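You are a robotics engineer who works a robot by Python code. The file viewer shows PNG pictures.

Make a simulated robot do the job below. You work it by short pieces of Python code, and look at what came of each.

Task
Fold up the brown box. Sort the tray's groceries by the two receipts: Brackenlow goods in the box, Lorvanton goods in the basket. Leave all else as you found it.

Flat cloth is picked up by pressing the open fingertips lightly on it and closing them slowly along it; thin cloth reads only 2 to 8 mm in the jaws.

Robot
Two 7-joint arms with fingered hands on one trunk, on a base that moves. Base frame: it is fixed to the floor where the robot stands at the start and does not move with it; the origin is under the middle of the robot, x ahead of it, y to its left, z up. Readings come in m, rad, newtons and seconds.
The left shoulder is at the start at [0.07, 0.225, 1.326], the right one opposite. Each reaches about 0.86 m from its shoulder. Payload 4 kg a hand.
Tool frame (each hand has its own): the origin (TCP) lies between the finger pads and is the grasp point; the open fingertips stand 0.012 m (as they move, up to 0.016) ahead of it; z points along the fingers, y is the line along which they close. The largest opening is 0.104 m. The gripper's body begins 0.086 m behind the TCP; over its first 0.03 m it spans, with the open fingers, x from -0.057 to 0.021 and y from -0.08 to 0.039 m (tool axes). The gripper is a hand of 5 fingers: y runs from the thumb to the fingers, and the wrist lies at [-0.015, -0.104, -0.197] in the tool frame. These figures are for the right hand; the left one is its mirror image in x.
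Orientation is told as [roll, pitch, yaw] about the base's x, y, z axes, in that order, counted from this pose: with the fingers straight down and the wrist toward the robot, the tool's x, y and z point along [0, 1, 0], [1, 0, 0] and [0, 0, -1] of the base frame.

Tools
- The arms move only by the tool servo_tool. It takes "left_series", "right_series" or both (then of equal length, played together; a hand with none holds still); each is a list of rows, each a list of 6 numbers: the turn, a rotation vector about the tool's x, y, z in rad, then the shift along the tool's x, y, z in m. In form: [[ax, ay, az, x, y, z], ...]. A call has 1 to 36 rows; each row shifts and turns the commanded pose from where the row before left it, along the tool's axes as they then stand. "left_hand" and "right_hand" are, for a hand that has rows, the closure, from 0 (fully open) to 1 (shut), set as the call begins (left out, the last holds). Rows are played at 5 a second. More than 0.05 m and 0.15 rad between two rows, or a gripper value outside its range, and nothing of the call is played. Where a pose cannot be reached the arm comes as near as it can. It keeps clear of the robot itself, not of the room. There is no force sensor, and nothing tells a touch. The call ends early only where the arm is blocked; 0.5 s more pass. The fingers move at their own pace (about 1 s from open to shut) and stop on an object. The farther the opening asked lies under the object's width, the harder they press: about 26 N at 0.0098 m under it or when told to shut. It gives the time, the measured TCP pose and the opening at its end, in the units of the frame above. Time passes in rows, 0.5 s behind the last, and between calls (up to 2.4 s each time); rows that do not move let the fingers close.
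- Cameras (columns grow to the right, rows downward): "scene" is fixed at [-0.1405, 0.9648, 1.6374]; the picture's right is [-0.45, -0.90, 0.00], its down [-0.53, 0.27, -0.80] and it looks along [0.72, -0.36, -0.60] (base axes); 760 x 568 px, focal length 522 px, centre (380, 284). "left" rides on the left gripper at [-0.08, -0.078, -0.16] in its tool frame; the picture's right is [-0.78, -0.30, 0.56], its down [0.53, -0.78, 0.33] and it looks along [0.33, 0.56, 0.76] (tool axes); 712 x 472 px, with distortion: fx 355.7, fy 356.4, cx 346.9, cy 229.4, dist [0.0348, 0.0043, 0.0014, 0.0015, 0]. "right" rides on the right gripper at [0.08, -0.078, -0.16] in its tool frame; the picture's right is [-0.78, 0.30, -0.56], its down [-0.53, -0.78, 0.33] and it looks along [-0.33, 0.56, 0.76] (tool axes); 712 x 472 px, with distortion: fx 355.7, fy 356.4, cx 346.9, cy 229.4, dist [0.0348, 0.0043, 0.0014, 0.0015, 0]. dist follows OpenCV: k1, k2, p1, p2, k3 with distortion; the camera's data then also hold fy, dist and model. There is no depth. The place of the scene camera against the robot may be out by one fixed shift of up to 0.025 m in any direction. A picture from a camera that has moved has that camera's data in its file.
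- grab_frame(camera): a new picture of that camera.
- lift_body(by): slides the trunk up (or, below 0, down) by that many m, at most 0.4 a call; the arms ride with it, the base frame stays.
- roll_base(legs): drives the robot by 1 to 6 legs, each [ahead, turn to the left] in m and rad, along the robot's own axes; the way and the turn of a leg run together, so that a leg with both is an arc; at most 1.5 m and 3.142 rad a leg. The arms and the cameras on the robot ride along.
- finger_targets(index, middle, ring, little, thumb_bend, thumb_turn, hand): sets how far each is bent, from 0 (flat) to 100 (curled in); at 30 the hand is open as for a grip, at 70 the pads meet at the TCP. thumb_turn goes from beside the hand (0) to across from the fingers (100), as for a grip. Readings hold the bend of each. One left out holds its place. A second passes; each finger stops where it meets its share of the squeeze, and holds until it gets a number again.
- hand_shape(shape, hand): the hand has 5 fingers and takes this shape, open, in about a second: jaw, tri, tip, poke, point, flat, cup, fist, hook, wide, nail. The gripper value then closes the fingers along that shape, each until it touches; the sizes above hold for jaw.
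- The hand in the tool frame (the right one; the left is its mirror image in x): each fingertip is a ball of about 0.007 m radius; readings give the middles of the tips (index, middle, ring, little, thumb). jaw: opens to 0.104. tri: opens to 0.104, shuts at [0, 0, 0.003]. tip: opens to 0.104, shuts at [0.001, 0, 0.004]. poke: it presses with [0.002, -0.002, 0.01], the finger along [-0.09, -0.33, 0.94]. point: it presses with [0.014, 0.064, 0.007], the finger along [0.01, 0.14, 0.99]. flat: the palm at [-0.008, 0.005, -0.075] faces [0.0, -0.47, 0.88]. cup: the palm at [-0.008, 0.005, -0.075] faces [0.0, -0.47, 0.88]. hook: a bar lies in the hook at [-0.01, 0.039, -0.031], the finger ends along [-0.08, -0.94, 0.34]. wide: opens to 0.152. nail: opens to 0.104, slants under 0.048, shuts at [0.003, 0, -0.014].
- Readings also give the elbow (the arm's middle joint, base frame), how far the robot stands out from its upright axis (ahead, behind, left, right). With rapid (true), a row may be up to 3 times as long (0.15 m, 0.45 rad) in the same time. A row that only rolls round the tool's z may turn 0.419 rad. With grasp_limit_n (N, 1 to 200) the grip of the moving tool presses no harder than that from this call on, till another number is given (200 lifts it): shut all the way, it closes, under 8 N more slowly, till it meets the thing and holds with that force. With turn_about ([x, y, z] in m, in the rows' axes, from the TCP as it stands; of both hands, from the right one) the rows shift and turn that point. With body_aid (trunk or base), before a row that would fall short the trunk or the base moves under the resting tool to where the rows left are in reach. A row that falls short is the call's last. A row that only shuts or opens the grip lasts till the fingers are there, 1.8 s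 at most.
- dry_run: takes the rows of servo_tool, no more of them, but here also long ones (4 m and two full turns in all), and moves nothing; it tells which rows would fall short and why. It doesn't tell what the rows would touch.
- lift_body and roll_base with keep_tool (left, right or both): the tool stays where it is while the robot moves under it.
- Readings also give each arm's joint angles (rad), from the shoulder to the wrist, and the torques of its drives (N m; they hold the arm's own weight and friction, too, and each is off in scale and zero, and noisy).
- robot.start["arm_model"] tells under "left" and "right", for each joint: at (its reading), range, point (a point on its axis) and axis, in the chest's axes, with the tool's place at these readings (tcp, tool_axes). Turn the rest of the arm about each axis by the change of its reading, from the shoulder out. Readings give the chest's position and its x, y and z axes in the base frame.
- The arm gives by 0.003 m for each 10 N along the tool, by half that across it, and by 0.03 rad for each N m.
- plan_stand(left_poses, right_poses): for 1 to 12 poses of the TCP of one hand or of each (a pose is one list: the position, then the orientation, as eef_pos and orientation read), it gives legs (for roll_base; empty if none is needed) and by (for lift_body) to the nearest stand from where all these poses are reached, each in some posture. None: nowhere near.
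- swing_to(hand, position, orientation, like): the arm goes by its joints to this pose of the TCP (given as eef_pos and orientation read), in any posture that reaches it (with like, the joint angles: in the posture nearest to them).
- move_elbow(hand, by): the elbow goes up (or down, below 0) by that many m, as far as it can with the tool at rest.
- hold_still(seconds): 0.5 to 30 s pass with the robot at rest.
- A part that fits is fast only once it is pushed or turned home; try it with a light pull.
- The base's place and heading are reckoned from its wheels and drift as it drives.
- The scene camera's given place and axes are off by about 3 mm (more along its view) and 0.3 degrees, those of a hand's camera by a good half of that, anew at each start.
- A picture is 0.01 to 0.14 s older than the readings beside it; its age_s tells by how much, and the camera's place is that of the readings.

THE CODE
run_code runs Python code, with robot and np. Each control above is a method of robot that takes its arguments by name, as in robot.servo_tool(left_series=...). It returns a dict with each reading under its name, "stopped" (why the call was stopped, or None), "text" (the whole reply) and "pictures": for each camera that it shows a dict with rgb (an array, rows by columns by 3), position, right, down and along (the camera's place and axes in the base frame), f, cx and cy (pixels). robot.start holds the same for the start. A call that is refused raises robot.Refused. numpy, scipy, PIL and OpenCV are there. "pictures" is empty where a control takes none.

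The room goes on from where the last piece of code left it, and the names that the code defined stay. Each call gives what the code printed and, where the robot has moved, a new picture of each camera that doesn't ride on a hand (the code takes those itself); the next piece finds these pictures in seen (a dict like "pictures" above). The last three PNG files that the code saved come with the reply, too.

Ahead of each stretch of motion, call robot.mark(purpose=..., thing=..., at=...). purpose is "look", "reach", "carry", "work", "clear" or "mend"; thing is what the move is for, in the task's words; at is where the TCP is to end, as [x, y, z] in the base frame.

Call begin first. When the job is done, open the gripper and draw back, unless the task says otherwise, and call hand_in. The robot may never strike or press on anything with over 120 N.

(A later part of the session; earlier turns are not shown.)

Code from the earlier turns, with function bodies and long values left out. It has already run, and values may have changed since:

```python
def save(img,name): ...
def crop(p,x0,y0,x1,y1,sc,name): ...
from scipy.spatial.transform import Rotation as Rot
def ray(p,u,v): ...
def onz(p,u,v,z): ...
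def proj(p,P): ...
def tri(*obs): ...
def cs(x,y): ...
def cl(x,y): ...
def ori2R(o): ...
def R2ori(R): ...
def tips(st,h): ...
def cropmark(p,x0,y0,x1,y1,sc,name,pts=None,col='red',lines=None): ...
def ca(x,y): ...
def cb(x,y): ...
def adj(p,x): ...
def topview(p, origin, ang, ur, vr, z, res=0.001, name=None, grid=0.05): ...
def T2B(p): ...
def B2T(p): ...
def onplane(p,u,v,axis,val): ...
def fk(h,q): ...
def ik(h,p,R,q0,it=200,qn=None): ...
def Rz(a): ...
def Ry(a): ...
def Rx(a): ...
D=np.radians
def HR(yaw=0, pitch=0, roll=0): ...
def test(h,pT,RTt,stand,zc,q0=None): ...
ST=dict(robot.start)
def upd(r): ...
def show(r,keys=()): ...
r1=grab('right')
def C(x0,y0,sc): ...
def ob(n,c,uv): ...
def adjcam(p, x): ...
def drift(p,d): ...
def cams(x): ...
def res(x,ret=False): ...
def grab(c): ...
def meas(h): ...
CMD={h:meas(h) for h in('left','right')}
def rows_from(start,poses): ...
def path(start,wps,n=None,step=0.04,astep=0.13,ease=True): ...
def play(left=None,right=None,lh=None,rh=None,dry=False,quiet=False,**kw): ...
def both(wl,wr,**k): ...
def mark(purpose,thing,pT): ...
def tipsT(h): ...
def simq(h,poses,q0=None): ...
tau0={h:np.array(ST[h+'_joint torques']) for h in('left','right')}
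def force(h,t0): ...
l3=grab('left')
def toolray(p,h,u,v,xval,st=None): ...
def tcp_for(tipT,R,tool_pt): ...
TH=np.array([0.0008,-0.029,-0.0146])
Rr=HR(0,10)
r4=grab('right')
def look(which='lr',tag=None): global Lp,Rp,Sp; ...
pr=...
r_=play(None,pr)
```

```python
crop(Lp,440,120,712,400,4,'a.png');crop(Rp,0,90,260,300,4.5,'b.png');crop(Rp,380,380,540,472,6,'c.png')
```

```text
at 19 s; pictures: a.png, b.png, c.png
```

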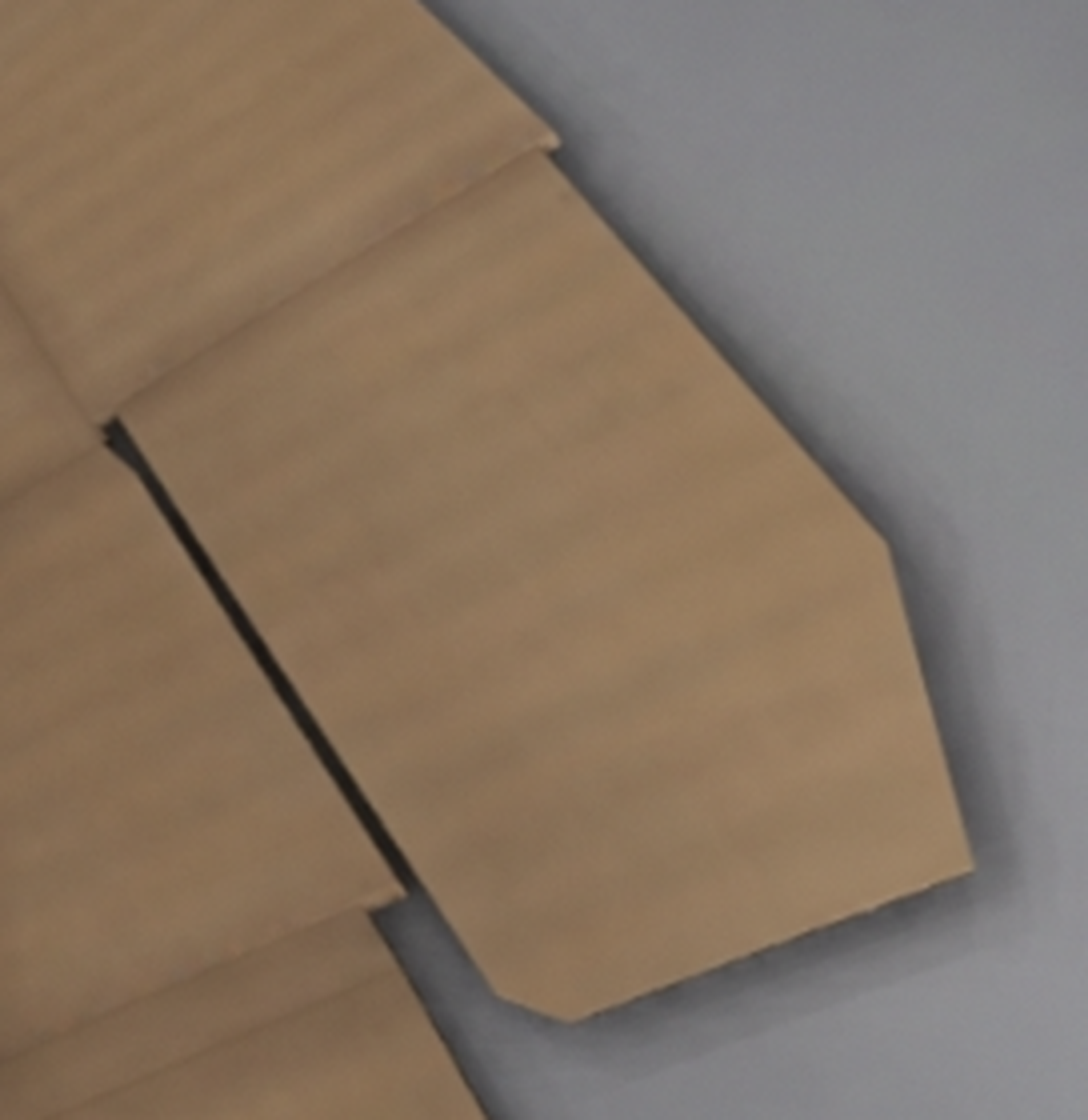

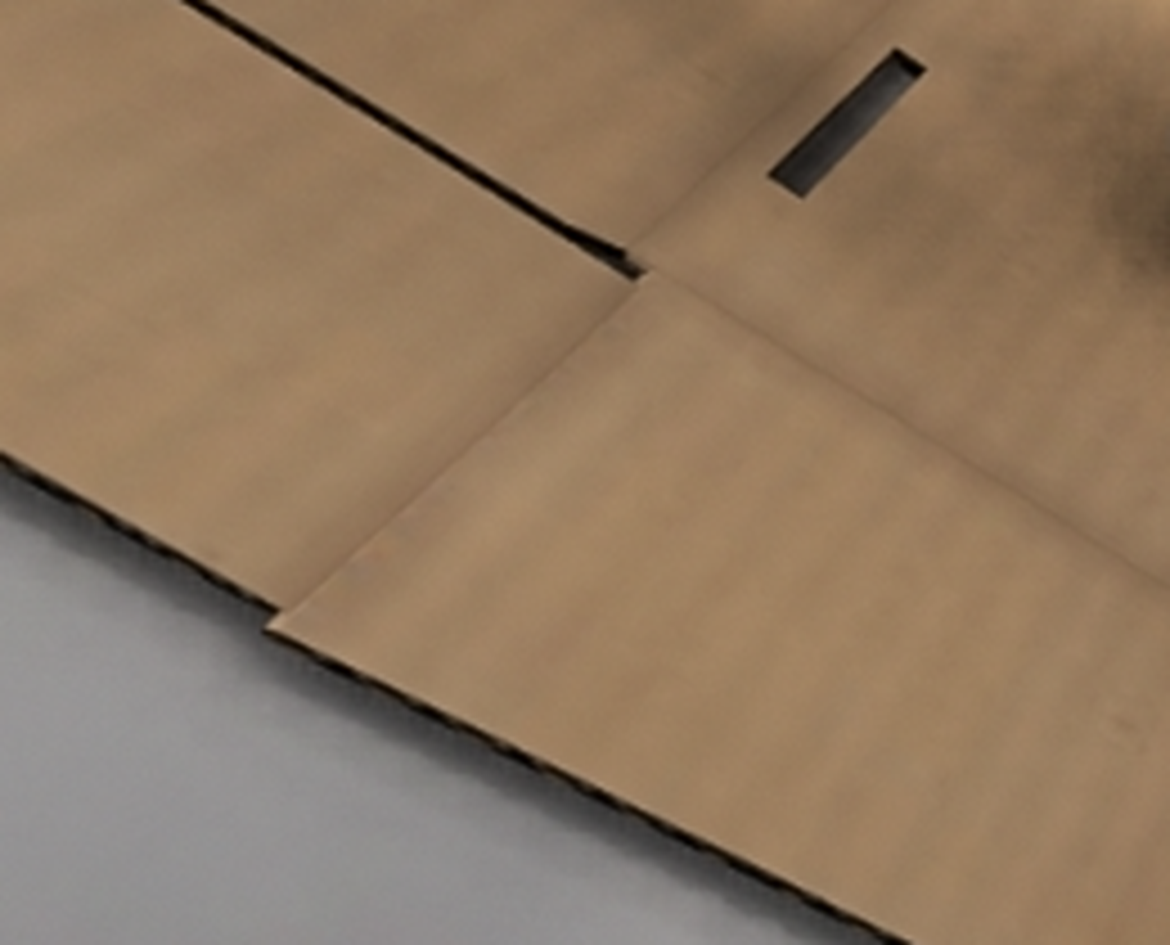

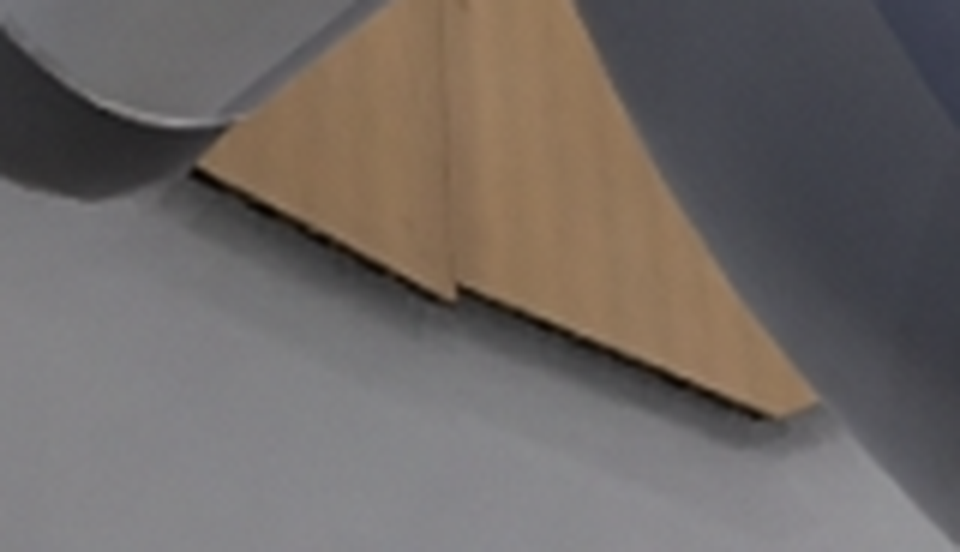

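```python
a_=C(440,120,4);b_=C(0,90,4.5);c_=C(380,380,6)
for k,(a,b) in dict(wallcorner=((562,143),(265,625)),slotroot=((120,415),(636,280)),root2=((101,428),(649,270)),root3=((104,439),(626,250))).items():
    X_,e=tri((Lp,*a_(*a)),(Rp,*b_(*b)));print(k,B2T(X_),np.round(e[0]*1000,2),B2T(onz(Lp,*a_(*a),0.859)),B2T(onz(Rp,*b_(*b),0.859)))
print(B2T(onz(Rp,*c_(455,298),0.859)),B2T(onz(Rp,*c_(783,417),0.859)))
print(B2T(onz(Lp,*a_(975,867),0.859)),B2T(onz(l3,711,373,0.859)),B2T(onz(Lp,*a_(570,1022),0.859)))
print(B2T(onz(l3,600,173,0.859)),B2T(onz(l3,482,239,0.859)))
```

```text
wallcorner [-0.1408  0.1045  0.8605] 0.0 [-0.1412  0.1037  0.859 ] [-0.1401  0.1049  0.859 ]
slotroot [-0.0852  0.1048  0.8593] 0.27 [-0.085   0.1044  0.859 ] [-0.0852  0.1051  0.859 ]
root2 [-0.0824  0.1048  0.8587] 0.37 [-0.0822  0.1046  0.859 ] [-0.083   0.1049  0.859 ]
root3 [-0.0824  0.1073  0.86  ] 0.75 [-0.0818  0.1062  0.859 ] [-0.0823  0.1079  0.859 ]
[-0.1369 -0.1305  0.859 ] [-0.1305 -0.1851  0.859 ]
[-0.1235  0.1824  0.859 ] [-0.1209  0.1865  0.859 ] [-0.0895  0.1828  0.859 ]
[-0.1405  0.1089  0.859 ] [-0.0851  0.1081  0.859 ]
at 19 s; pictures: none, as the robot has not moved
```

```python
mark('mend','brown box',tcp_for((-0.139,-0.010,0.865),Rr,TH))
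pr=[(tcp_for((u,-0.010,z),Rr,TH),Rr) for u,z in[(-0.147,0.880),(-0.152,0.871),(-0.152,0.865),(-0.148,0.8645),(-0.144,0.8645),(-0.140,0.8645)]]
pl=[((-0.018,0.116,z),HR(-90)) for z in(0.863,0.860)]
r_=play(pl,pr)
print(tipsT('right')[[0,4]],r_['right_fingertips'][4]);print(force('left',tau0['left']),force('right',tau0['right']))
look('r')
cropmark(Lp,400,0,530,70,8,'a.png',tips(ST,'right'));crop(Lp,440,120,712,400,3,'b.png')
```

```text
t 20.6 stopped None
left T [-0.0183  0.1137  0.8741] rpyT [  0.7  -1.7 -90.1] open 0.0967 jaw elbow [-0.247  0.417  1.084]
   q [0.702, 0.033, -0.84, 1.075, 1.066, -1.15, -0.995] tau [8.33, 0.02, -1.37, 0.66, -1.13, -0.75, 0.09]
right T [-0.1133 -0.0103  0.8594] rpyT [ -0.1 -10.    0.1] open 0.0446 nail elbow [-0.521 -0.177  1.033]
   q [-0.216, 0.482, -0.386, 2.039, -0.124, -0.941, 0.667] tau [4.88, 3.77, 2.74, 4.99, -0.82, 0.83, -0.05]
base [-0.5418  0.1987] -0.24 chest z 1.3262
  err left [-0.3 -2.3 14.1] [-1.7 -0.7 -0.1]
  err right [-4.4  0.5  4.2] [-0.1 -0.   0.1]
[[-0.0871 -0.0097  0.8779]
 [-0.1461 -0.0095  0.8683]] [0.0009, -0.0308, -0.0145]
[ -2.2   0.8 -19. ] [ 6.6 -0.7 -6.5]
at 21 s; pictures: scene, r.png, a.png, b.png
```

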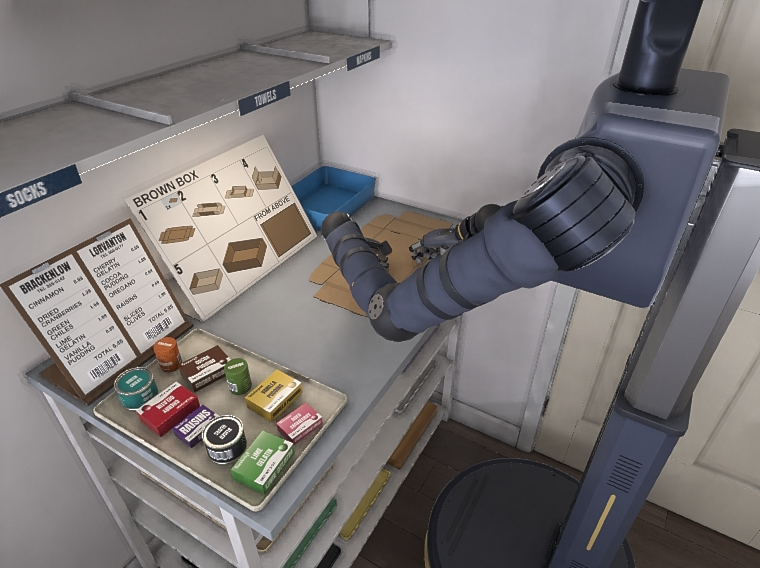

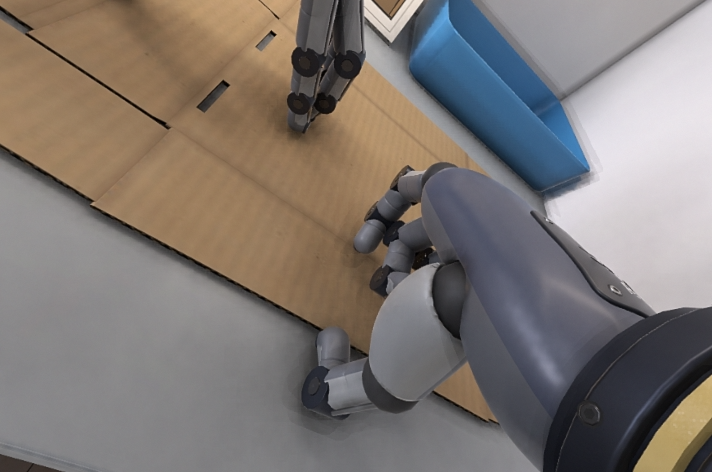

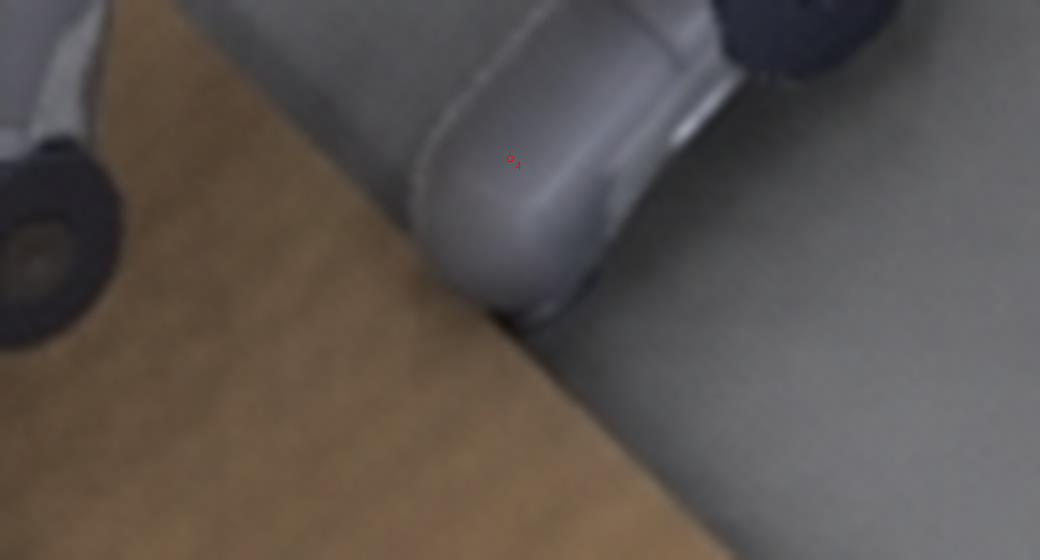

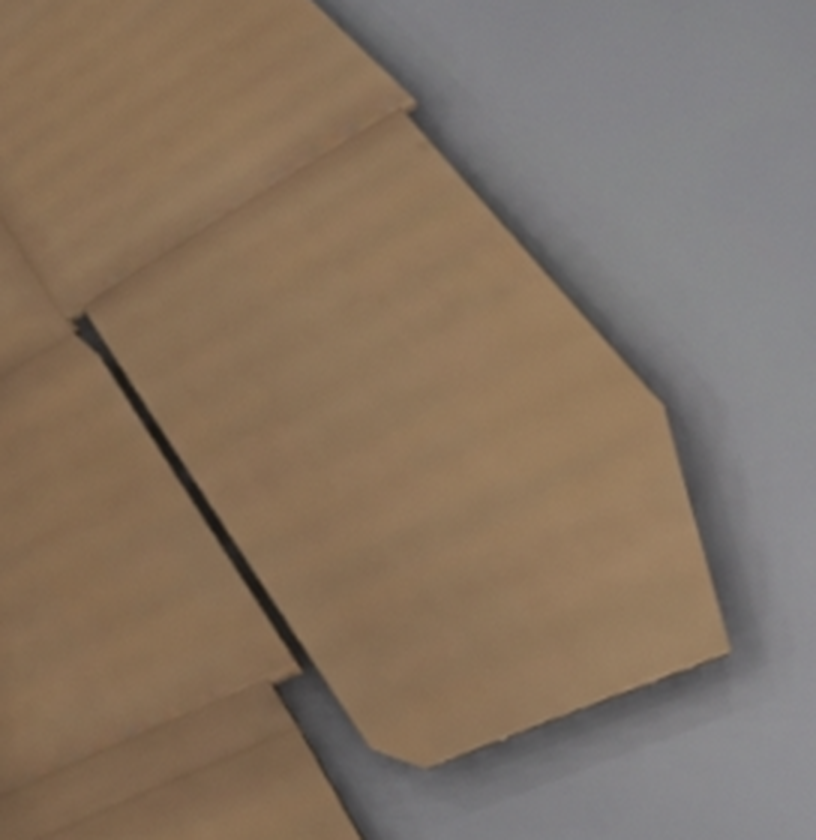

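```python
mark('work','brown box',tcp_for((-0.132,-0.010,0.897),Rr,TH))
pr=[(tcp_for((u,-0.010,z),Rr,TH),Rr) for u,z in[(-0.139,0.868),(-0.139,0.872),(-0.1385,0.877),(-0.137,0.883),(-0.135,0.890),(-0.132,0.897)]]
r_=play(None,pr)
print(tipsT('right')[[0,4]],r_['right_fingertips'][4]);print(force('left',tau0['left']),force('right',tau0['right']))
look('lr')
```

```text
t 22.4 stopped None
left T [-0.0179  0.1152  0.8729] rpyT [  0.7  -1.5 -89.9] open 0.0945 jaw elbow [-0.246  0.415  1.085]
   q [0.703, 0.033, -0.841, 1.079, 1.063, -1.152, -0.988] tau [7.43, 0.38, -1.5, 0.15, -1.09, -0.82, -0.03]
right T [-0.1025 -0.0097  0.8868] rpyT [ -0.1 -10.4   0.1] open 0.0438 nail elbow [-0.508 -0.181  1.033]
   q [-0.178, 0.496, -0.374, 2.101, -0.079, -1.025, 0.642] tau [4.39, 4.61, 2.92, 6.97, -0.56, 0.79, -0.01]
base [-0.5417  0.1986] -0.24 chest z 1.3265
  err left [ 0.1 -0.8 12.9] [-1.5 -0.7  0.1]
  err right [-1.6  1.1 -0.9] [-0.1 -0.4  0.1]
[[-0.0764 -0.009   0.9055]
 [-0.1354 -0.008   0.8961]] [0.0017, -0.0307, -0.0151]
[ -2.4   0.4 -20.5] [ 0.8 -0.8 -0.3]
at 22 s; pictures: scene, l.png, r.png
```

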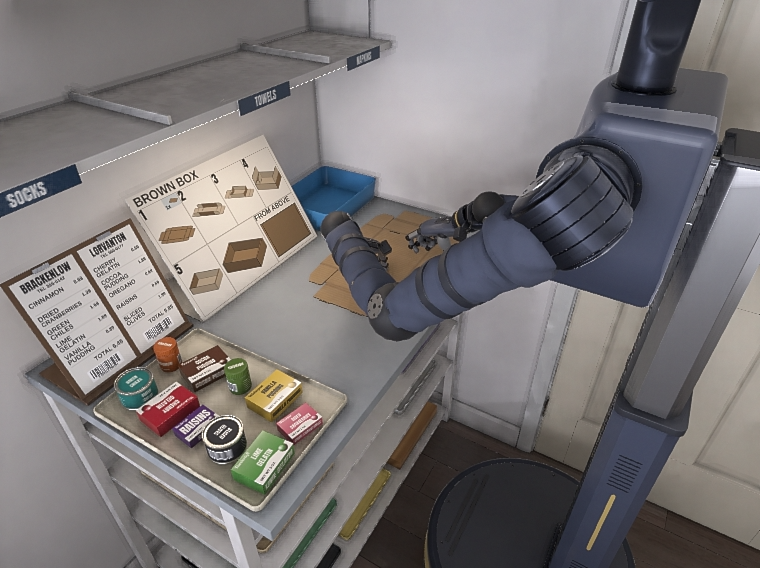

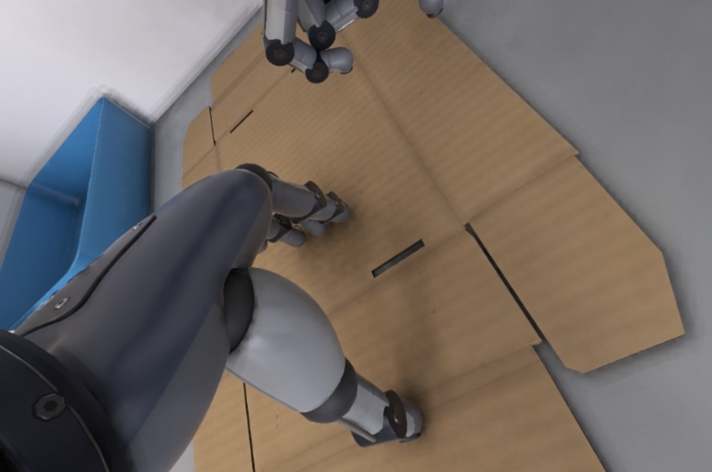

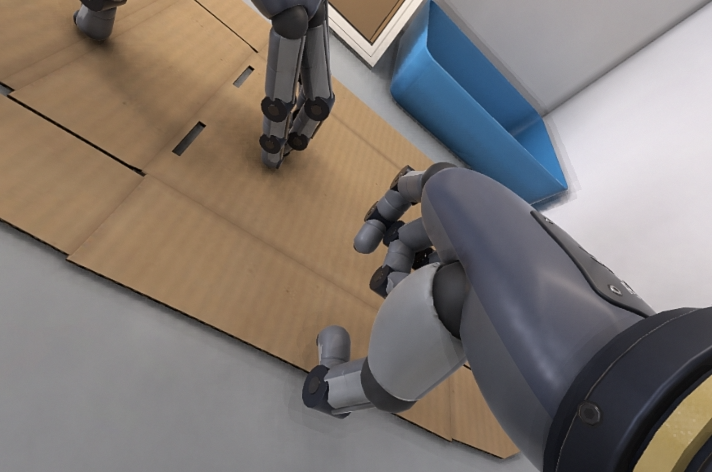

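```python
crop(r4,0,360,200,472,6,'a.png');crop(r1,0,280,300,472,4,'b.png')
```

```text
at 22 s; pictures: a.png, b.png
```

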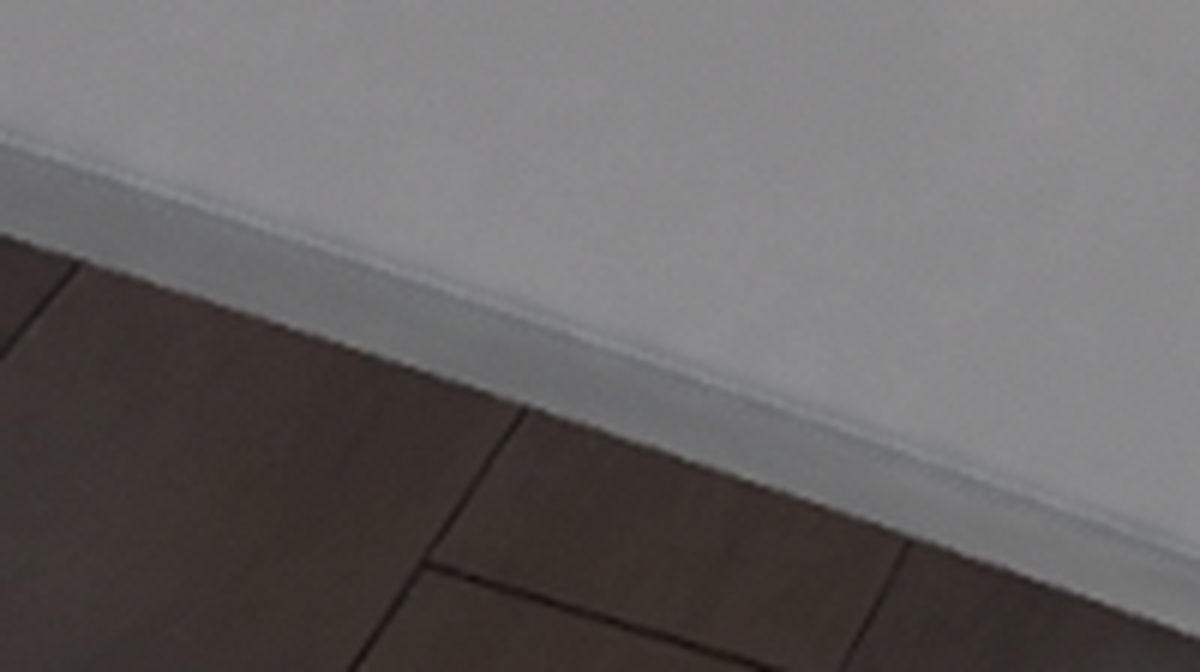

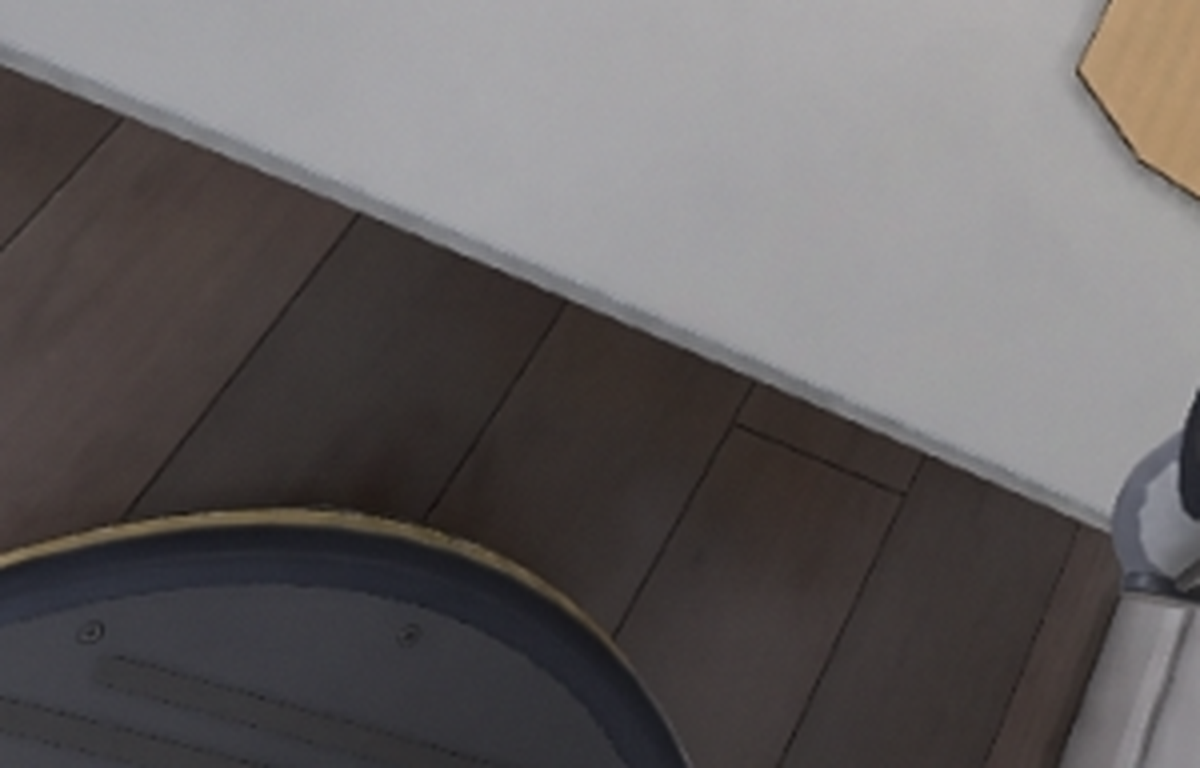

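```python
a_=C(0,360,6);b_=C(0,280,4)
for uv in[(0,138),(600,342),(1195,556)]: print('r4 top',B2T(onz(r4,*a_(*uv),0.857)))
for uv in[(0,233),(527,405),(1195,633)]: print('r4 low',onplane(r4,*a_(*uv),0,-0.2105))
for uv in[(0,46),(565,285),(1105,516)]: print('r1 top',B2T(onz(r1,*b_(*uv),0.857)))
print(B2T(r4['position']),B2T(r1['position']))
for uv in[(66,259),(451,440),(144,174)]: print('blank',B2T(onz(Rp,*uv,0.8595)))
for uv in[(579,153),(468,222)]: print('blank',B2T(onz(Lp,*uv,0.8595)))
```

```text
r4 top [-0.21    0.1347  0.857 ]
r4 top [-0.2103  0.1031  0.857 ]
r4 top [-0.2106  0.0644  0.857 ]
r4 low [-0.2105  0.1347  0.8287]
r4 low [-0.2105  0.103   0.8263]
r4 low [-0.2105  0.0524  0.8241]
r1 top [-0.2055  0.3603  0.857 ]
r1 top [-0.2071  0.2602  0.857 ]
r1 top [-0.2075  0.1321  0.857 ]
[-0.2335  0.1137  1.0261] [-0.2438  0.2805  1.2017]
blank [-0.1372  0.1032  0.8595]
blank [-0.1314 -0.1319  0.8595]
blank [-0.0803  0.1049  0.8595]
blank [-0.1396  0.1049  0.8595]
blank [-0.084   0.1057  0.8595]
at 22 s; pictures: none, as the robot has not moved
```

```python
FL=np.array([0.011,0.105,-0.02])
Rl=HR(-72,-12)
pL=tcp_for((-0.03,0.07,0.90),Rl,FL)
mark('mend','brown box',pL)
wl=[((-0.02,0.12,0.895),HR(-89)),(pL,Rl)]
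wr=[((-0.01,-0.05,0.95),HR(0,0))]
pl,pr=both(wl,wr,step=0.03);print(simq('right',pr)[-1],pL)
r_=play(pl,pr,quiet=True)
r_=upd(robot.hand_shape(shape='flat',hand='left'));show(r_);print(r_['left_fingertips'],r_['left_bend']);print(tipsT('left'))
look()
```

```text
(array([ 0.2618,  0.5398, -0.3438,  1.9062,  0.3413, -1.3462,  0.466 ]), np.float64(1.4553911770531072e-06), array([-0.3821, -0.1929,  1.0551]), array([-0.1144, -0.065 ,  1.1473])) [-0.0735  0.1682  0.9023]
t 25.5 stopped None
left T [-0.0745  0.17    0.9035] rpyT [  0.1  12.  -71.9] open 0.0 flat elbow [-0.276  0.469  1.065]
   q [0.604, 0.195, -0.906, 1.573, 0.735, -1.384, -0.332] tau [13.2, -3.45, 5.68, 6.71, 0.24, 0.97, 0.09]
right T [-0.0116 -0.0496  0.95  ] rpyT [ 0.  -0.1  0. ] open 0.0438 nail elbow [-0.383 -0.193  1.054]
   q [0.251, 0.532, -0.335, 1.92, 0.332, -1.351, 0.461] tau [10.4, 5.64, 4.25, 6.18, -0.38, 0.7, -0.03]
base [-0.5418  0.1987] -0.24 chest z 1.3258
[[-0.0103, 0.0954, -0.0229], [0.0109, 0.1047, -0.0183], [0.0319, 0.0907, -0.0172], [0.0544, 0.0754, -0.0337], [-0.0459, 0.0528, -0.0456]] [0.0, 1.0, 6.0, 1.0, 32.0, 17.0]
[[-0.0538  0.0736  0.906 ]
 [-0.0311  0.0725  0.8996]
 [-0.0155  0.0922  0.9015]
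 [ 0.0023  0.1102  0.9208]
 [-0.0992  0.0976  0.937 ]]
at 25 s; pictures: scene, l.png, r.png
```

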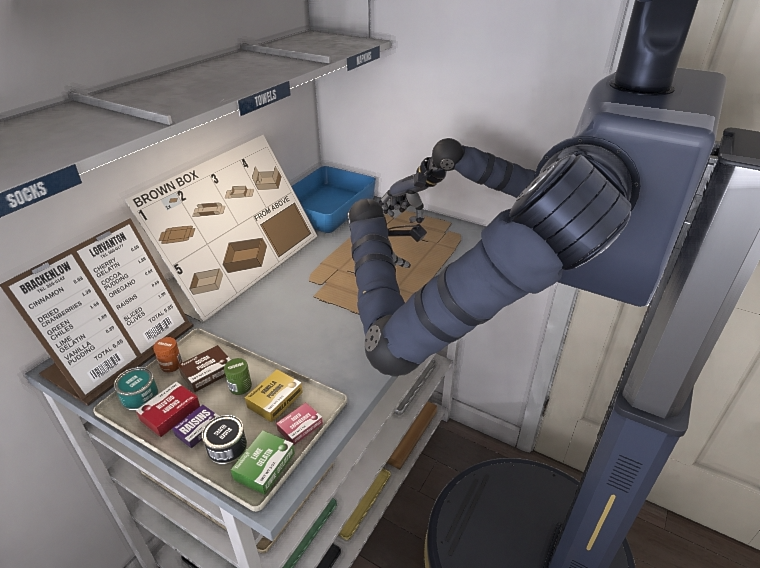

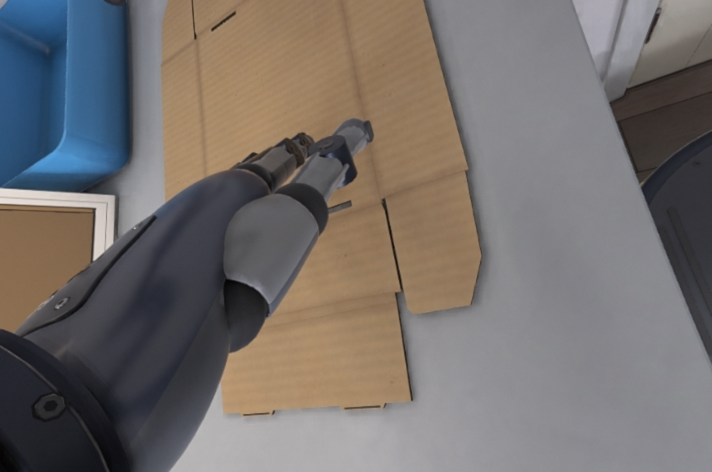

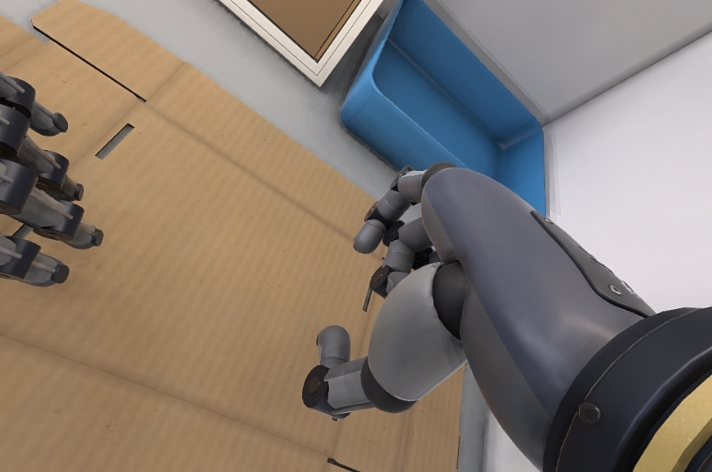

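```python
FL=np.array([0.0109,0.1047,-0.0183])
tau0['left']=np.array(ST['left_joint torques'])
mark('work','brown box',tcp_for((-0.03,0.205,0.859),Rl,FL))
pl=[(tcp_for((-0.03,0.07,z),Rl,FL),Rl) for z in(0.885,0.871,0.863,0.859)]
pl+=path(pl[-1],[(tcp_for((-0.03,0.205,0.859),Rl,FL),Rl)],step=0.022)
r_=play(pl);print(force('left',tau0['left']));print(tipsT('left'))
look()
```

```text
t 28.4 stopped None
left T [-0.0727  0.3002  0.8665] rpyT [  0.3  10.5 -72. ] open 0.096 flat elbow [-0.321  0.569  1.072]
   q [0.482, 0.499, -0.794, 1.644, 0.916, -1.251, -0.559] tau [9.28, 6.4, 4.65, 3.68, -0.38, -0.66, 0.05]
right T [-0.0107 -0.0495  0.9505] rpyT [ 0.  -0.2  0. ] open 0.0438 nail elbow [-0.384 -0.195  1.052]
   q [0.251, 0.532, -0.335, 1.92, 0.333, -1.349, 0.461] tau [10.5, 5.36, 4.3, 6.12, -0.41, 0.68, 0.0]
base [-0.5418  0.1987] -0.24 chest z 1.3264
  err left [ 0.5 -2.4  3.6] [-1.4 -0.7 -0. ]
  err right [-0.7  0.5  0.5] [ 0.  -0.2  0. ]
[-3.7  8.4 -3.5]
[[-0.0524  0.2025  0.8741]
 [-0.0286  0.2001  0.8675]
 [-0.0104  0.214   0.8724]
 [ 0.0044  0.2399  0.8883]
 [-0.0913  0.2273  0.9025]]
at 28 s; pictures: scene, l.png, r.png
```

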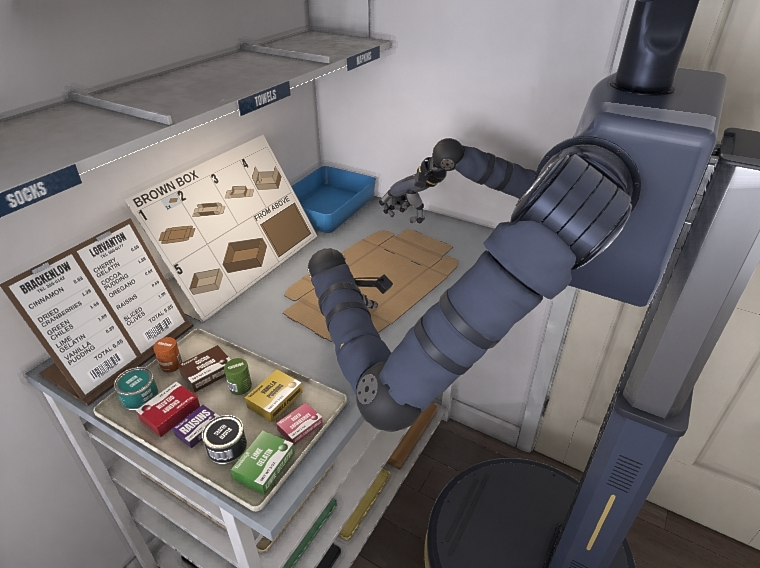

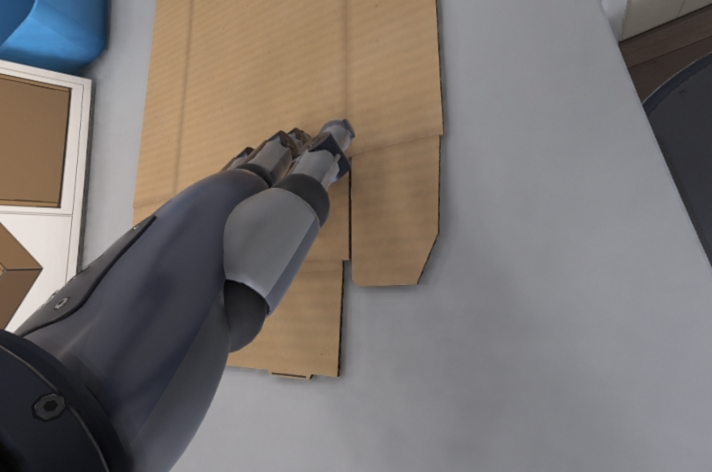

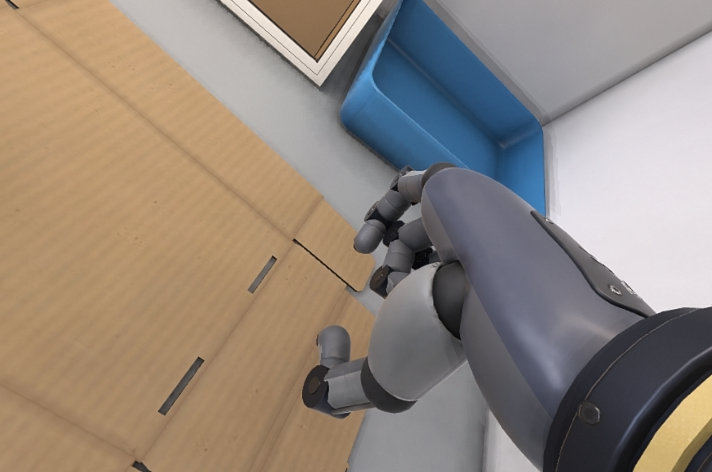

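```python
MP=dict(rootNL=(-0.084,0.1175),rootFL=(0.084,0.1175),rootNR=(-0.084,-0.1175),rootFR=(0.084,-0.1175),wNL=(-0.141,0.1175),wNR=(-0.141,-0.1175),wFL=(0.141,0.1175),wFR=(0.141,-0.1175),
 eNL=(-0.0755,0.2425),eFL=(0.0755,0.2425),eNR=(-0.0755,-0.2425),eFR=(0.0755,-0.2425),tNL=(-0.121,0.195),tFL=(0.121,0.195),tNR=(-0.121,-0.195),tFR=(0.121,-0.195),
 sNL=(-0.0437,0.113),sFL=(0.0437,0.113),sNR=(-0.0437,-0.113),sFR=(0.0437,-0.113))
def fit2d(ob,z=0.8595):
    A=np.array([MP[k] if isinstance(k,str) else k for k,p,uv in ob]);B=np.array([B2T(onz(p,*uv,z))[:2] for k,p,uv in ob])
    a=A-A.mean(0);b=B-B.mean(0);th=np.arctan2((a[:,0]*b[:,1]-a[:,1]*b[:,0]).sum(),(a*b).sum());R2=Rz(th)[:2,:2];c=B.mean(0)-R2@A.mean(0)
    print('centre',c,'rot',np.degrees(th).round(2),'res mm',(np.linalg.norm(A@R2.T+c-B,axis=1)*1000).round(1));return c,th
bc,bth=fit2d([('wNL',Lp,(443,134)),('eNL',Lp,(339,376)),('tNL',Lp,(417,284)),('rootFR',Rp,(295,239)),('sFR',Rp,(262,274)),('sNR',Rp,(181,386)),('rootNR',Rp,(134,463)),('wFR',Rp,(324,197)),('eFL',Sp,(283,314))])
```

```text
centre [-0.0127  0.0896] rot -8.61 res mm [2.1 1.2 0.1 1.2 1.  0.6 1.1 1.5 3.9]
at 28 s; pictures: none, as the robot has not moved
```

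```python
FR_=np.array([-0.0109,0.1047,-0.0183]);Rrf=HR(20,-12)
def blank2T(a,b,z,c=None,th=None):
    c=bc if c is None else c;th=bth if th is None else th
    return np.r_[np.array(c)+Rz(th)[:2,:2]@[a,b],z]
pR0=blank2T(-0.01,-0.085,0.858);pL0=np.array([-0.03,0.205,0.858])
mark('reach','brown box',tcp_for(pR0,Rrf,FR_))
r_=upd(robot.hand_shape(shape='flat',hand='right'));print(r_['right_fingertips'])
pr=path(CMD['right'],[(tcp_for(pR0+[0,0,0.04],Rrf,FR_),Rrf),(tcp_for(pR0+[0,0,0.012],Rrf,FR_),Rrf)],step=0.035)+[(tcp_for(pR0+[0,0,dz],Rrf,FR_),Rrf) for dz in(0.004,-0.001)]
print(simq('right',pr)[-1])
r_=play(None,pr,quiet=True)
tau0['right']=np.array(ST['right_joint torques'])
dth=D(-0.6)-bth;sh=np.array([0,0.03,0])
pl=[];pr=[]
for f in(0.1,0.3,0.55,0.8,0.95,1):
    Rq=Rz(dth*f);q=pR0+sh*f
    pr.append((tcp_for(q+[0,0,-0.001],Rrf,FR_),Rrf));pl.append((tcp_for(q+Rq@(pL0-pR0)+[0,0,-0.001],Rl,FL),Rl))
mark('work','brown box',pl[-1][0])
r_=play(pl,pr);print(tipsT('left')[:3],tipsT('right')[:3])
look()
```

```text
[[0.0109, 0.0934, -0.022], [-0.0113, 0.0998, -0.0126], [-0.0316, 0.0911, -0.0176], [-0.0543, 0.066, -0.027], [0.0487, 0.0506, -0.0455]]
(array([ 0.0097,  0.633 , -0.4433,  2.0071,  0.4639, -1.268 ,  0.2591]), np.float64(5.109416230343624e-05), array([-0.4533, -0.2195,  1.0552]), array([-0.1912, -0.054 ,  1.0756]))
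  err left [ 1.3 -3.5  7.6] [-2.7 -1.4 -0.2]
  err right [ 63.4 -10.7  81.4] [  1.5  -8.5 -13.2]
!! t: 30.4
left_eef_pos: [0.6415, 0.6429, 0.8705]
left_orientation: [0.009, 0.157, -0.684]
left_opening: 0.096
left_shape: flat
left_bend: [0.0, 3.0, 0.0, 0.0, 70.0, 0.0]
left_fingertips: [[-0.0109, 0.0962, -0.0256], [0.0112, 0.1017, -0.0136], [0.0326, 0.0985, -0.0241], [0.0548, 0.0759, -0.0359], [-0.0401, 0.056, -0.0472]]
left_joint angles: [0.475, 0.504, -0.782, 1.656, 0.93, -1.236, -0.569]
left_joint torques: [10.52, 3.99, 4.22, 4.49, -0.14, -0.46, 0.09]
left_elbow: [0.289, 0.7316, 1.0712]
right_eef_pos: [0.8172, 0.3648, 0.9423]
right_orientation: [-0.009, 0.06, 0.691]
right_opening: 0.0962
ri
t 32.0 stopped None
left T [-0.0983  0.3264  0.8651] rpyT [  0.5   9.2 -72.1] open 0.096 flat elbow [-0.348  0.595  1.073]
   q [0.396, 0.604, -0.757, 1.756, 0.949, -1.213, -0.569] tau [9.15, 6.7, 5.17, 4.61, 0.06, -0.19, 0.08]
right T [-0.0688 -0.0027  0.9445] rpyT [-0.5  3.5  6.6] open 0.0962 flat elbow [-0.402 -0.192  1.047]
   q [0.187, 0.534, -0.421, 2.073, 0.326, -1.443, 0.478] tau [9.35, 4.11, 3.83, 6.43, -0.49, 0.65, 0.02]
base [-0.5418  0.1987] -0.24 chest z 1.3248
  err left [ 2.5 -5.1  4.2] [-2.5 -1.3 -0.2]
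  err right [ 70.  -13.7  83.6] [  1.5  -8.4 -13.3]
[[-0.0784  0.2287  0.8749]
 [-0.0564  0.2277  0.8669]
 [-0.0364  0.2401  0.8734]] [[ 0.0265  0.0204  0.9635]
 [ 0.0386 -0.0015  0.957 ]
 [ 0.0327 -0.0226  0.963 ]]
at 32 s; pictures: scene, l.png, r.png
```

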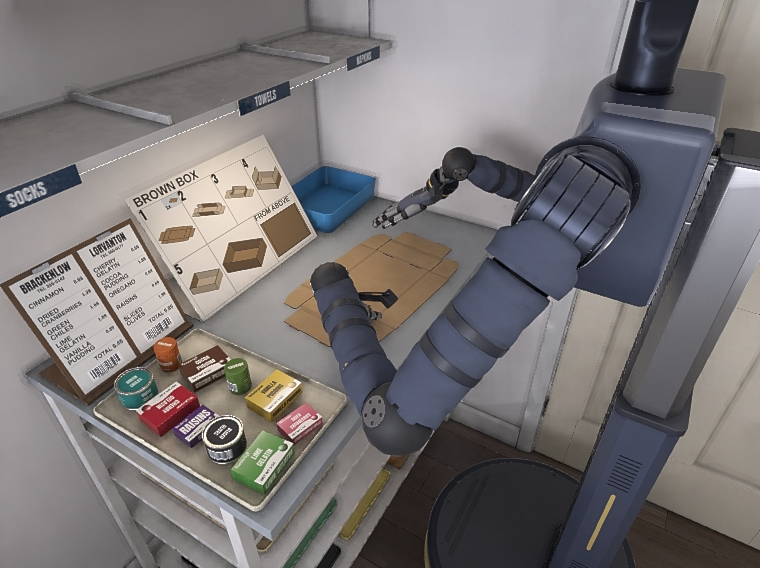

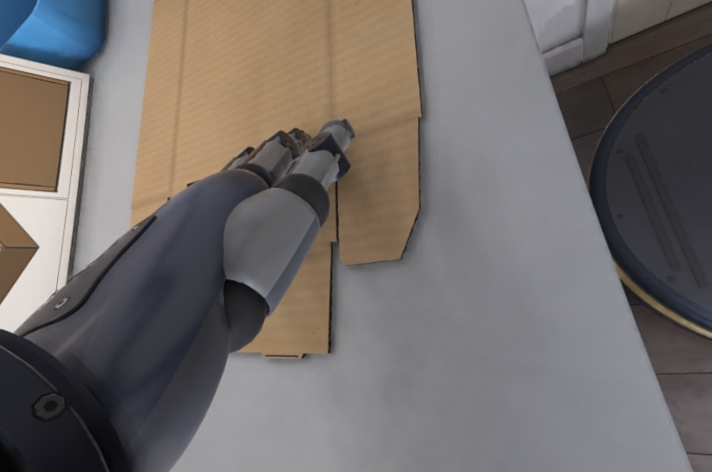

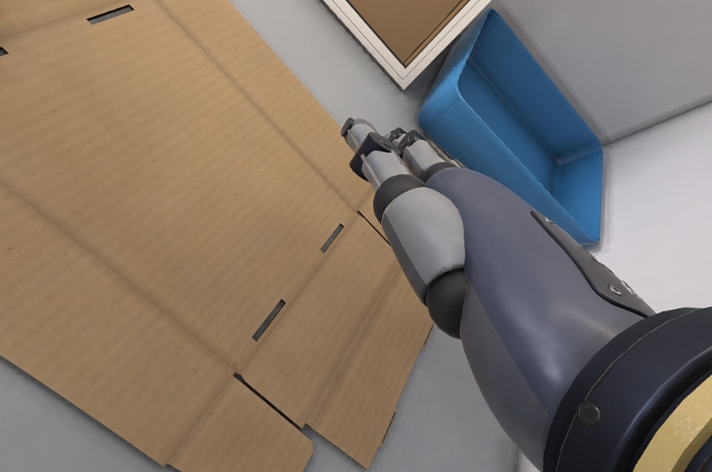

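```python
print(r_['text'][-400:])
class Stop(Exception): pass
def resync(h):
    d=robot.dry_run(**{h+'_series':[[0,0,0,0,0,0]]});k=[k for k in d if 'fingertips' in k][0]
    tp=B2T(np.array(d[k]));m=meas(h);print('dry-meas tips mm',((tp-tipsT(h)).mean(0)*1000).round(1))
    return tp
_play=play
def play(left=None,right=None,lh=None,rh=None,dry=False,quiet=False,wall=-0.178,**kw):
    if right is not None and not dry:
        e=np.array([o[2] for o in simq('right',right)]);vmin=e[:,1].min()
        if vmin<min(wall,B2T(ST['right_elbow'])[1]-0.003): raise Stop('right elbow would reach v=%.3f'%vmin)
    n=max(len(left or []),len(right or []),1);a={}
    for h,ps,g in(('left',left,lh),('right',right,rh)):
        if ps is None and g is not None: ps=[CMD[h]]
        if ps is None: continue
        ps=list(ps)+[ps[-1]]*(n-len(ps));a[h+'_series']=rows_from(CMD[h],ps)
        if g is not None and not dry: a[h+'_hand']=float(g)
    if dry:
        r=robot.dry_run(**a);print(r['text']);return r
    r=upd(robot.servo_tool(**a,**kw));global LAST;LAST=r
    for h,ps in(('left',left),('right',right)):
        if ps is not None: CMD[h]=(np.array(ps[-1][0],float),ps[-1][1])
    if not quiet: show(r)
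    big=False
    for h in('left','right'):
        m=meas(h);e=m[0]-CMD[h][0];ea=Rot.from_matrix(m[1]@CMD[h][1].T).as_rotvec();big|=np.linalg.norm(e)>0.025
        if not quiet or np.linalg.norm(e)>0.004: print('  err',h,(e*1000).round(1),np.degrees(ea).round(1))
    tail=r['text'].split('chest axes')[-1].split('\n',1)[1:]
    if tail: print('TAIL',tail)
    if r['stopped'] or big:
        print('!!',r['stopped']);raise Stop(str(r['stopped']))
    return r
resync('right');resync('left')
bc,bth=fit2d([('wNL',Lp,(421,117)),('eNL',Lp,(329,353)),('tNL',Lp,(403,259)),('rootFR',Rp,(358,211)),('sFR',Rp,(332,238)),('sNR',Rp,(268,320)),('rootNR',Rp,(237,374)),('wNR',Rp,(166,465)),('eNR',Rp,(368,469)),('sFL',Rp,(110,14))])
for uv in[(527,0),(580,160),(680,471)]: print(B2T(onz(Lp,*uv,0.857)))
```

```text
9, 1.0473]
left joints allow a turn about the tool's z of: [2.967, -2.269]
right joints allow a turn about the tool's z of: [1.396, -3.84]
trunk travel left (down, up): [-0.821, 0.119]
robot x, y, heading: [0.3016, 0.3033, 0.57]
stands out: [0.591, 0.27, 0.481, 0.461]
chest position: [0.3046, 0.3014, 1.3248]
chest axes: [[0.8426, 0.5386, 0.0002], [-0.5386, 0.8426, 0.0001], [-0.0001, -0.0002, 1.0]]
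dry-meas tips mm [ 0.3 -0.3  0.3]
dry-meas tips mm [-0.9  2.5 -2.5]
centre [-0.0229  0.1057] rot -6.23 res mm [2.6 1.4 1.2 1.  0.7 1.2 0.9 0.9 0.9 2. ]
[-0.2112  0.1963  0.857 ]
[-0.2102  0.287   0.857 ]
[-0.2048  0.4031  0.857 ]
at 32 s; pictures: scene
```

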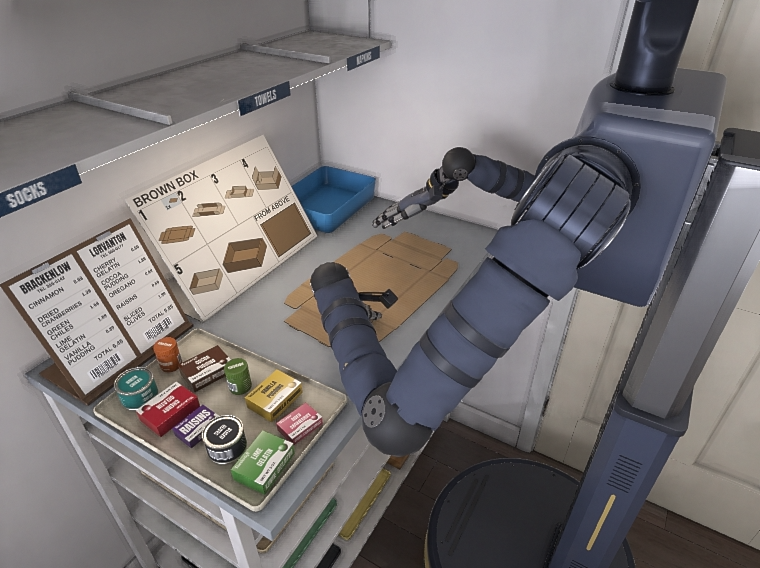

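```python
def drytips(h,row):
    d=robot.dry_run(**{h+'_series':[row]});k=[k for k in d if 'fingertips' in k]
    return B2T(np.array(d[k[0]])) if k else None
def getcmd(h):
    t0=drytips(h,[0]*6);cols=[]
    for i in range(3):
        row=[0]*6;row[3+i]=0.3;t=drytips(h,row)
        if t is None: print('no tips');return
        cols.append((t-t0).mean(0)/0.3)
    U,S_,V=np.linalg.svd(np.array(cols).T);R=U@V
    p=(t0-np.array(ST[h+'_fingertips'])@R.T).mean(0);return p,R
for h in('left','right'):
    g=getcmd(h);m=meas(h)
    print(h,g[0],np.degrees(R2ori(g[1])),'| mine',CMD[h][0],np.degrees(R2ori(CMD[h][1])),'| meas',m[0],np.degrees(R2ori(m[1])))
print(robot.dry_run(right_series=[[0,0,0,0,0,0]])['text'])
```

```text
left [-0.0995  0.329   0.8644] [  0.2684  10.2993 -72.0107] | mine [-0.1008  0.3315  0.8609] [ -0.  12. -72.] | meas [-0.0983  0.3264  0.8651] [  0.4584   9.2246 -72.0903]
right [-0.0685 -0.0032  0.9447] [-0.3928  3.3862  6.7155] | mine [-0.1389  0.0109  0.8609] [ 0. 12. 20.] | meas [-0.0688 -0.0027  0.9445] [-0.5157  3.495   6.5768]
every row is in reach
right fingertips at the last pose, as now bent (base frame): [[0.876, 0.462, 0.964], [0.898, 0.451, 0.957], [0.904, 0.429, 0.963], [0.904, 0.399, 0.978], [0.828, 0.461, 0.988]]
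at 32 s; pictures: scene
```

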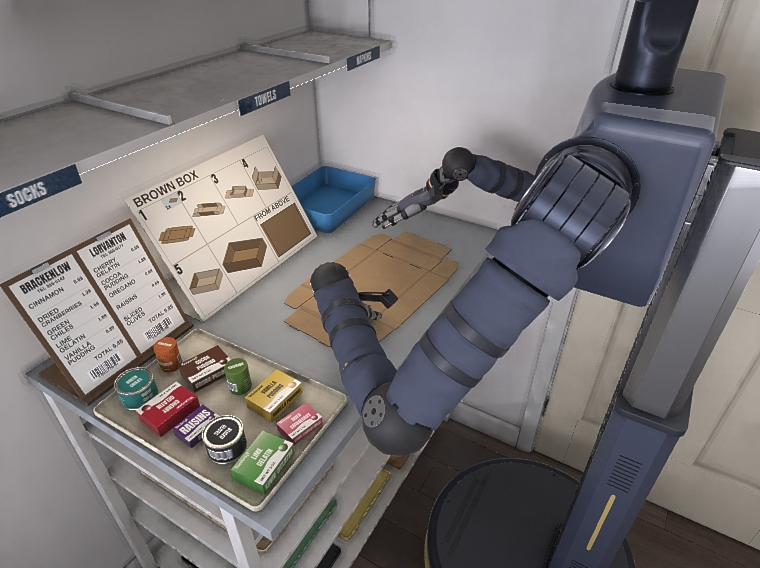

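```python
for h in('left','right'): CMD[h]=getcmd(h)
pR0=blank2T(-0.02,-0.075,0.857);Rrf=HR(10,-12)
mark('mend','brown box',tcp_for(pR0,Rrf,FR_))
r_=upd(robot.move_elbow(hand='right',by=-0.035));show(r_)
CMD['right']=getcmd('right');FR_=np.array(ST['right_fingertips'][1]);print(FR_,ST['left_fingertips'][1])
pr=path(CMD['right'],[(tcp_for(pR0+[0,0,0.04],Rrf,FR_),Rrf),(tcp_for(pR0+[0,0,0.012],Rrf,FR_),Rrf)],step=0.035)+[(tcp_for(pR0+[0,0,dz],Rrf,FR_),Rrf) for dz in(0.004,0)]
print(simq('right',pr)[-1])
FL=np.array(ST['left_fingertips'][1]);pL0=tipsT('left')[1].copy();pL0[2]=0.858
pl=path(CMD['left'],[(tcp_for(pL0,Rl,FL),Rl)],n=len(pr))
r_=play(pl,pr);print(tipsT('left')[:3],tipsT('right')[:3])
```

```text
t 33.1 stopped None
left T [-0.0987  0.3276  0.8659] rpyT [  0.5   9.2 -72.1] open 0.096 flat elbow [-0.347  0.595  1.072]
   q [0.394, 0.606, -0.756, 1.756, 0.953, -1.211, -0.572] tau [9.63, 5.81, 4.85, 4.94, 0.02, 0.3, 0.02]
right T [-0.0692 -0.0028  0.9445] rpyT [-0.5  3.4  6.7] open 0.0962 flat elbow [-0.419 -0.12   1.009]
   q [0.098, 0.291, -0.215, 2.075, 0.208, -1.515, 0.213] tau [8.92, 2.89, 2.0, 6.91, -0.18, 0.7, 0.04]
base [-0.5418  0.1987] -0.24 chest z 1.3249
[-0.0112  0.1059 -0.0189] [0.0112, 0.1063, -0.0192]
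(array([-0.1332,  0.2883, -0.3085,  2.0814,  0.1377, -1.4302,  0.2344]), np.float64(3.105221545669784e-05), array([-0.4955, -0.118 ,  1.0071]), array([-0.2164,  0.0002,  1.0752]))
t 35.0 stopped None
left T [-0.0984  0.3264  0.8658] rpyT [  0.5  10.2 -72.1] open 0.096 flat elbow [-0.341  0.591  1.073]
   q [0.408, 0.592, -0.766, 1.745, 0.939, -1.23, -0.56] tau [7.59, 5.24, 3.11, 3.68, 0.02, -0.23, 0.04]
right T [-0.1611  0.0265  0.8648] rpyT [-0.1 10.3 10. ] open 0.0962 flat elbow [-0.501 -0.12   1.009]
   q [-0.147, 0.295, -0.307, 2.094, 0.131, -1.4, 0.239] tau [3.11, 1.5, 0.83, 3.86, -0.09, 0.22, 0.03]
base [-0.5418  0.1987] -0.24 chest z 1.3258
  err left [ 0.7 -1.   4.5] [-1.6 -1.  -0.2]
  err right [-2.4  0.9  4.3] [ 0.2 -1.7 -0. ]
[[-0.0784  0.2286  0.8739]
 [-0.0548  0.2254  0.8677]
 [-0.0364  0.24    0.8723]] [[-0.0658  0.0553  0.8723]
 [-0.051   0.0354  0.8676]
 [-0.0571  0.0127  0.8714]]
at 35 s; pictures: scene
```

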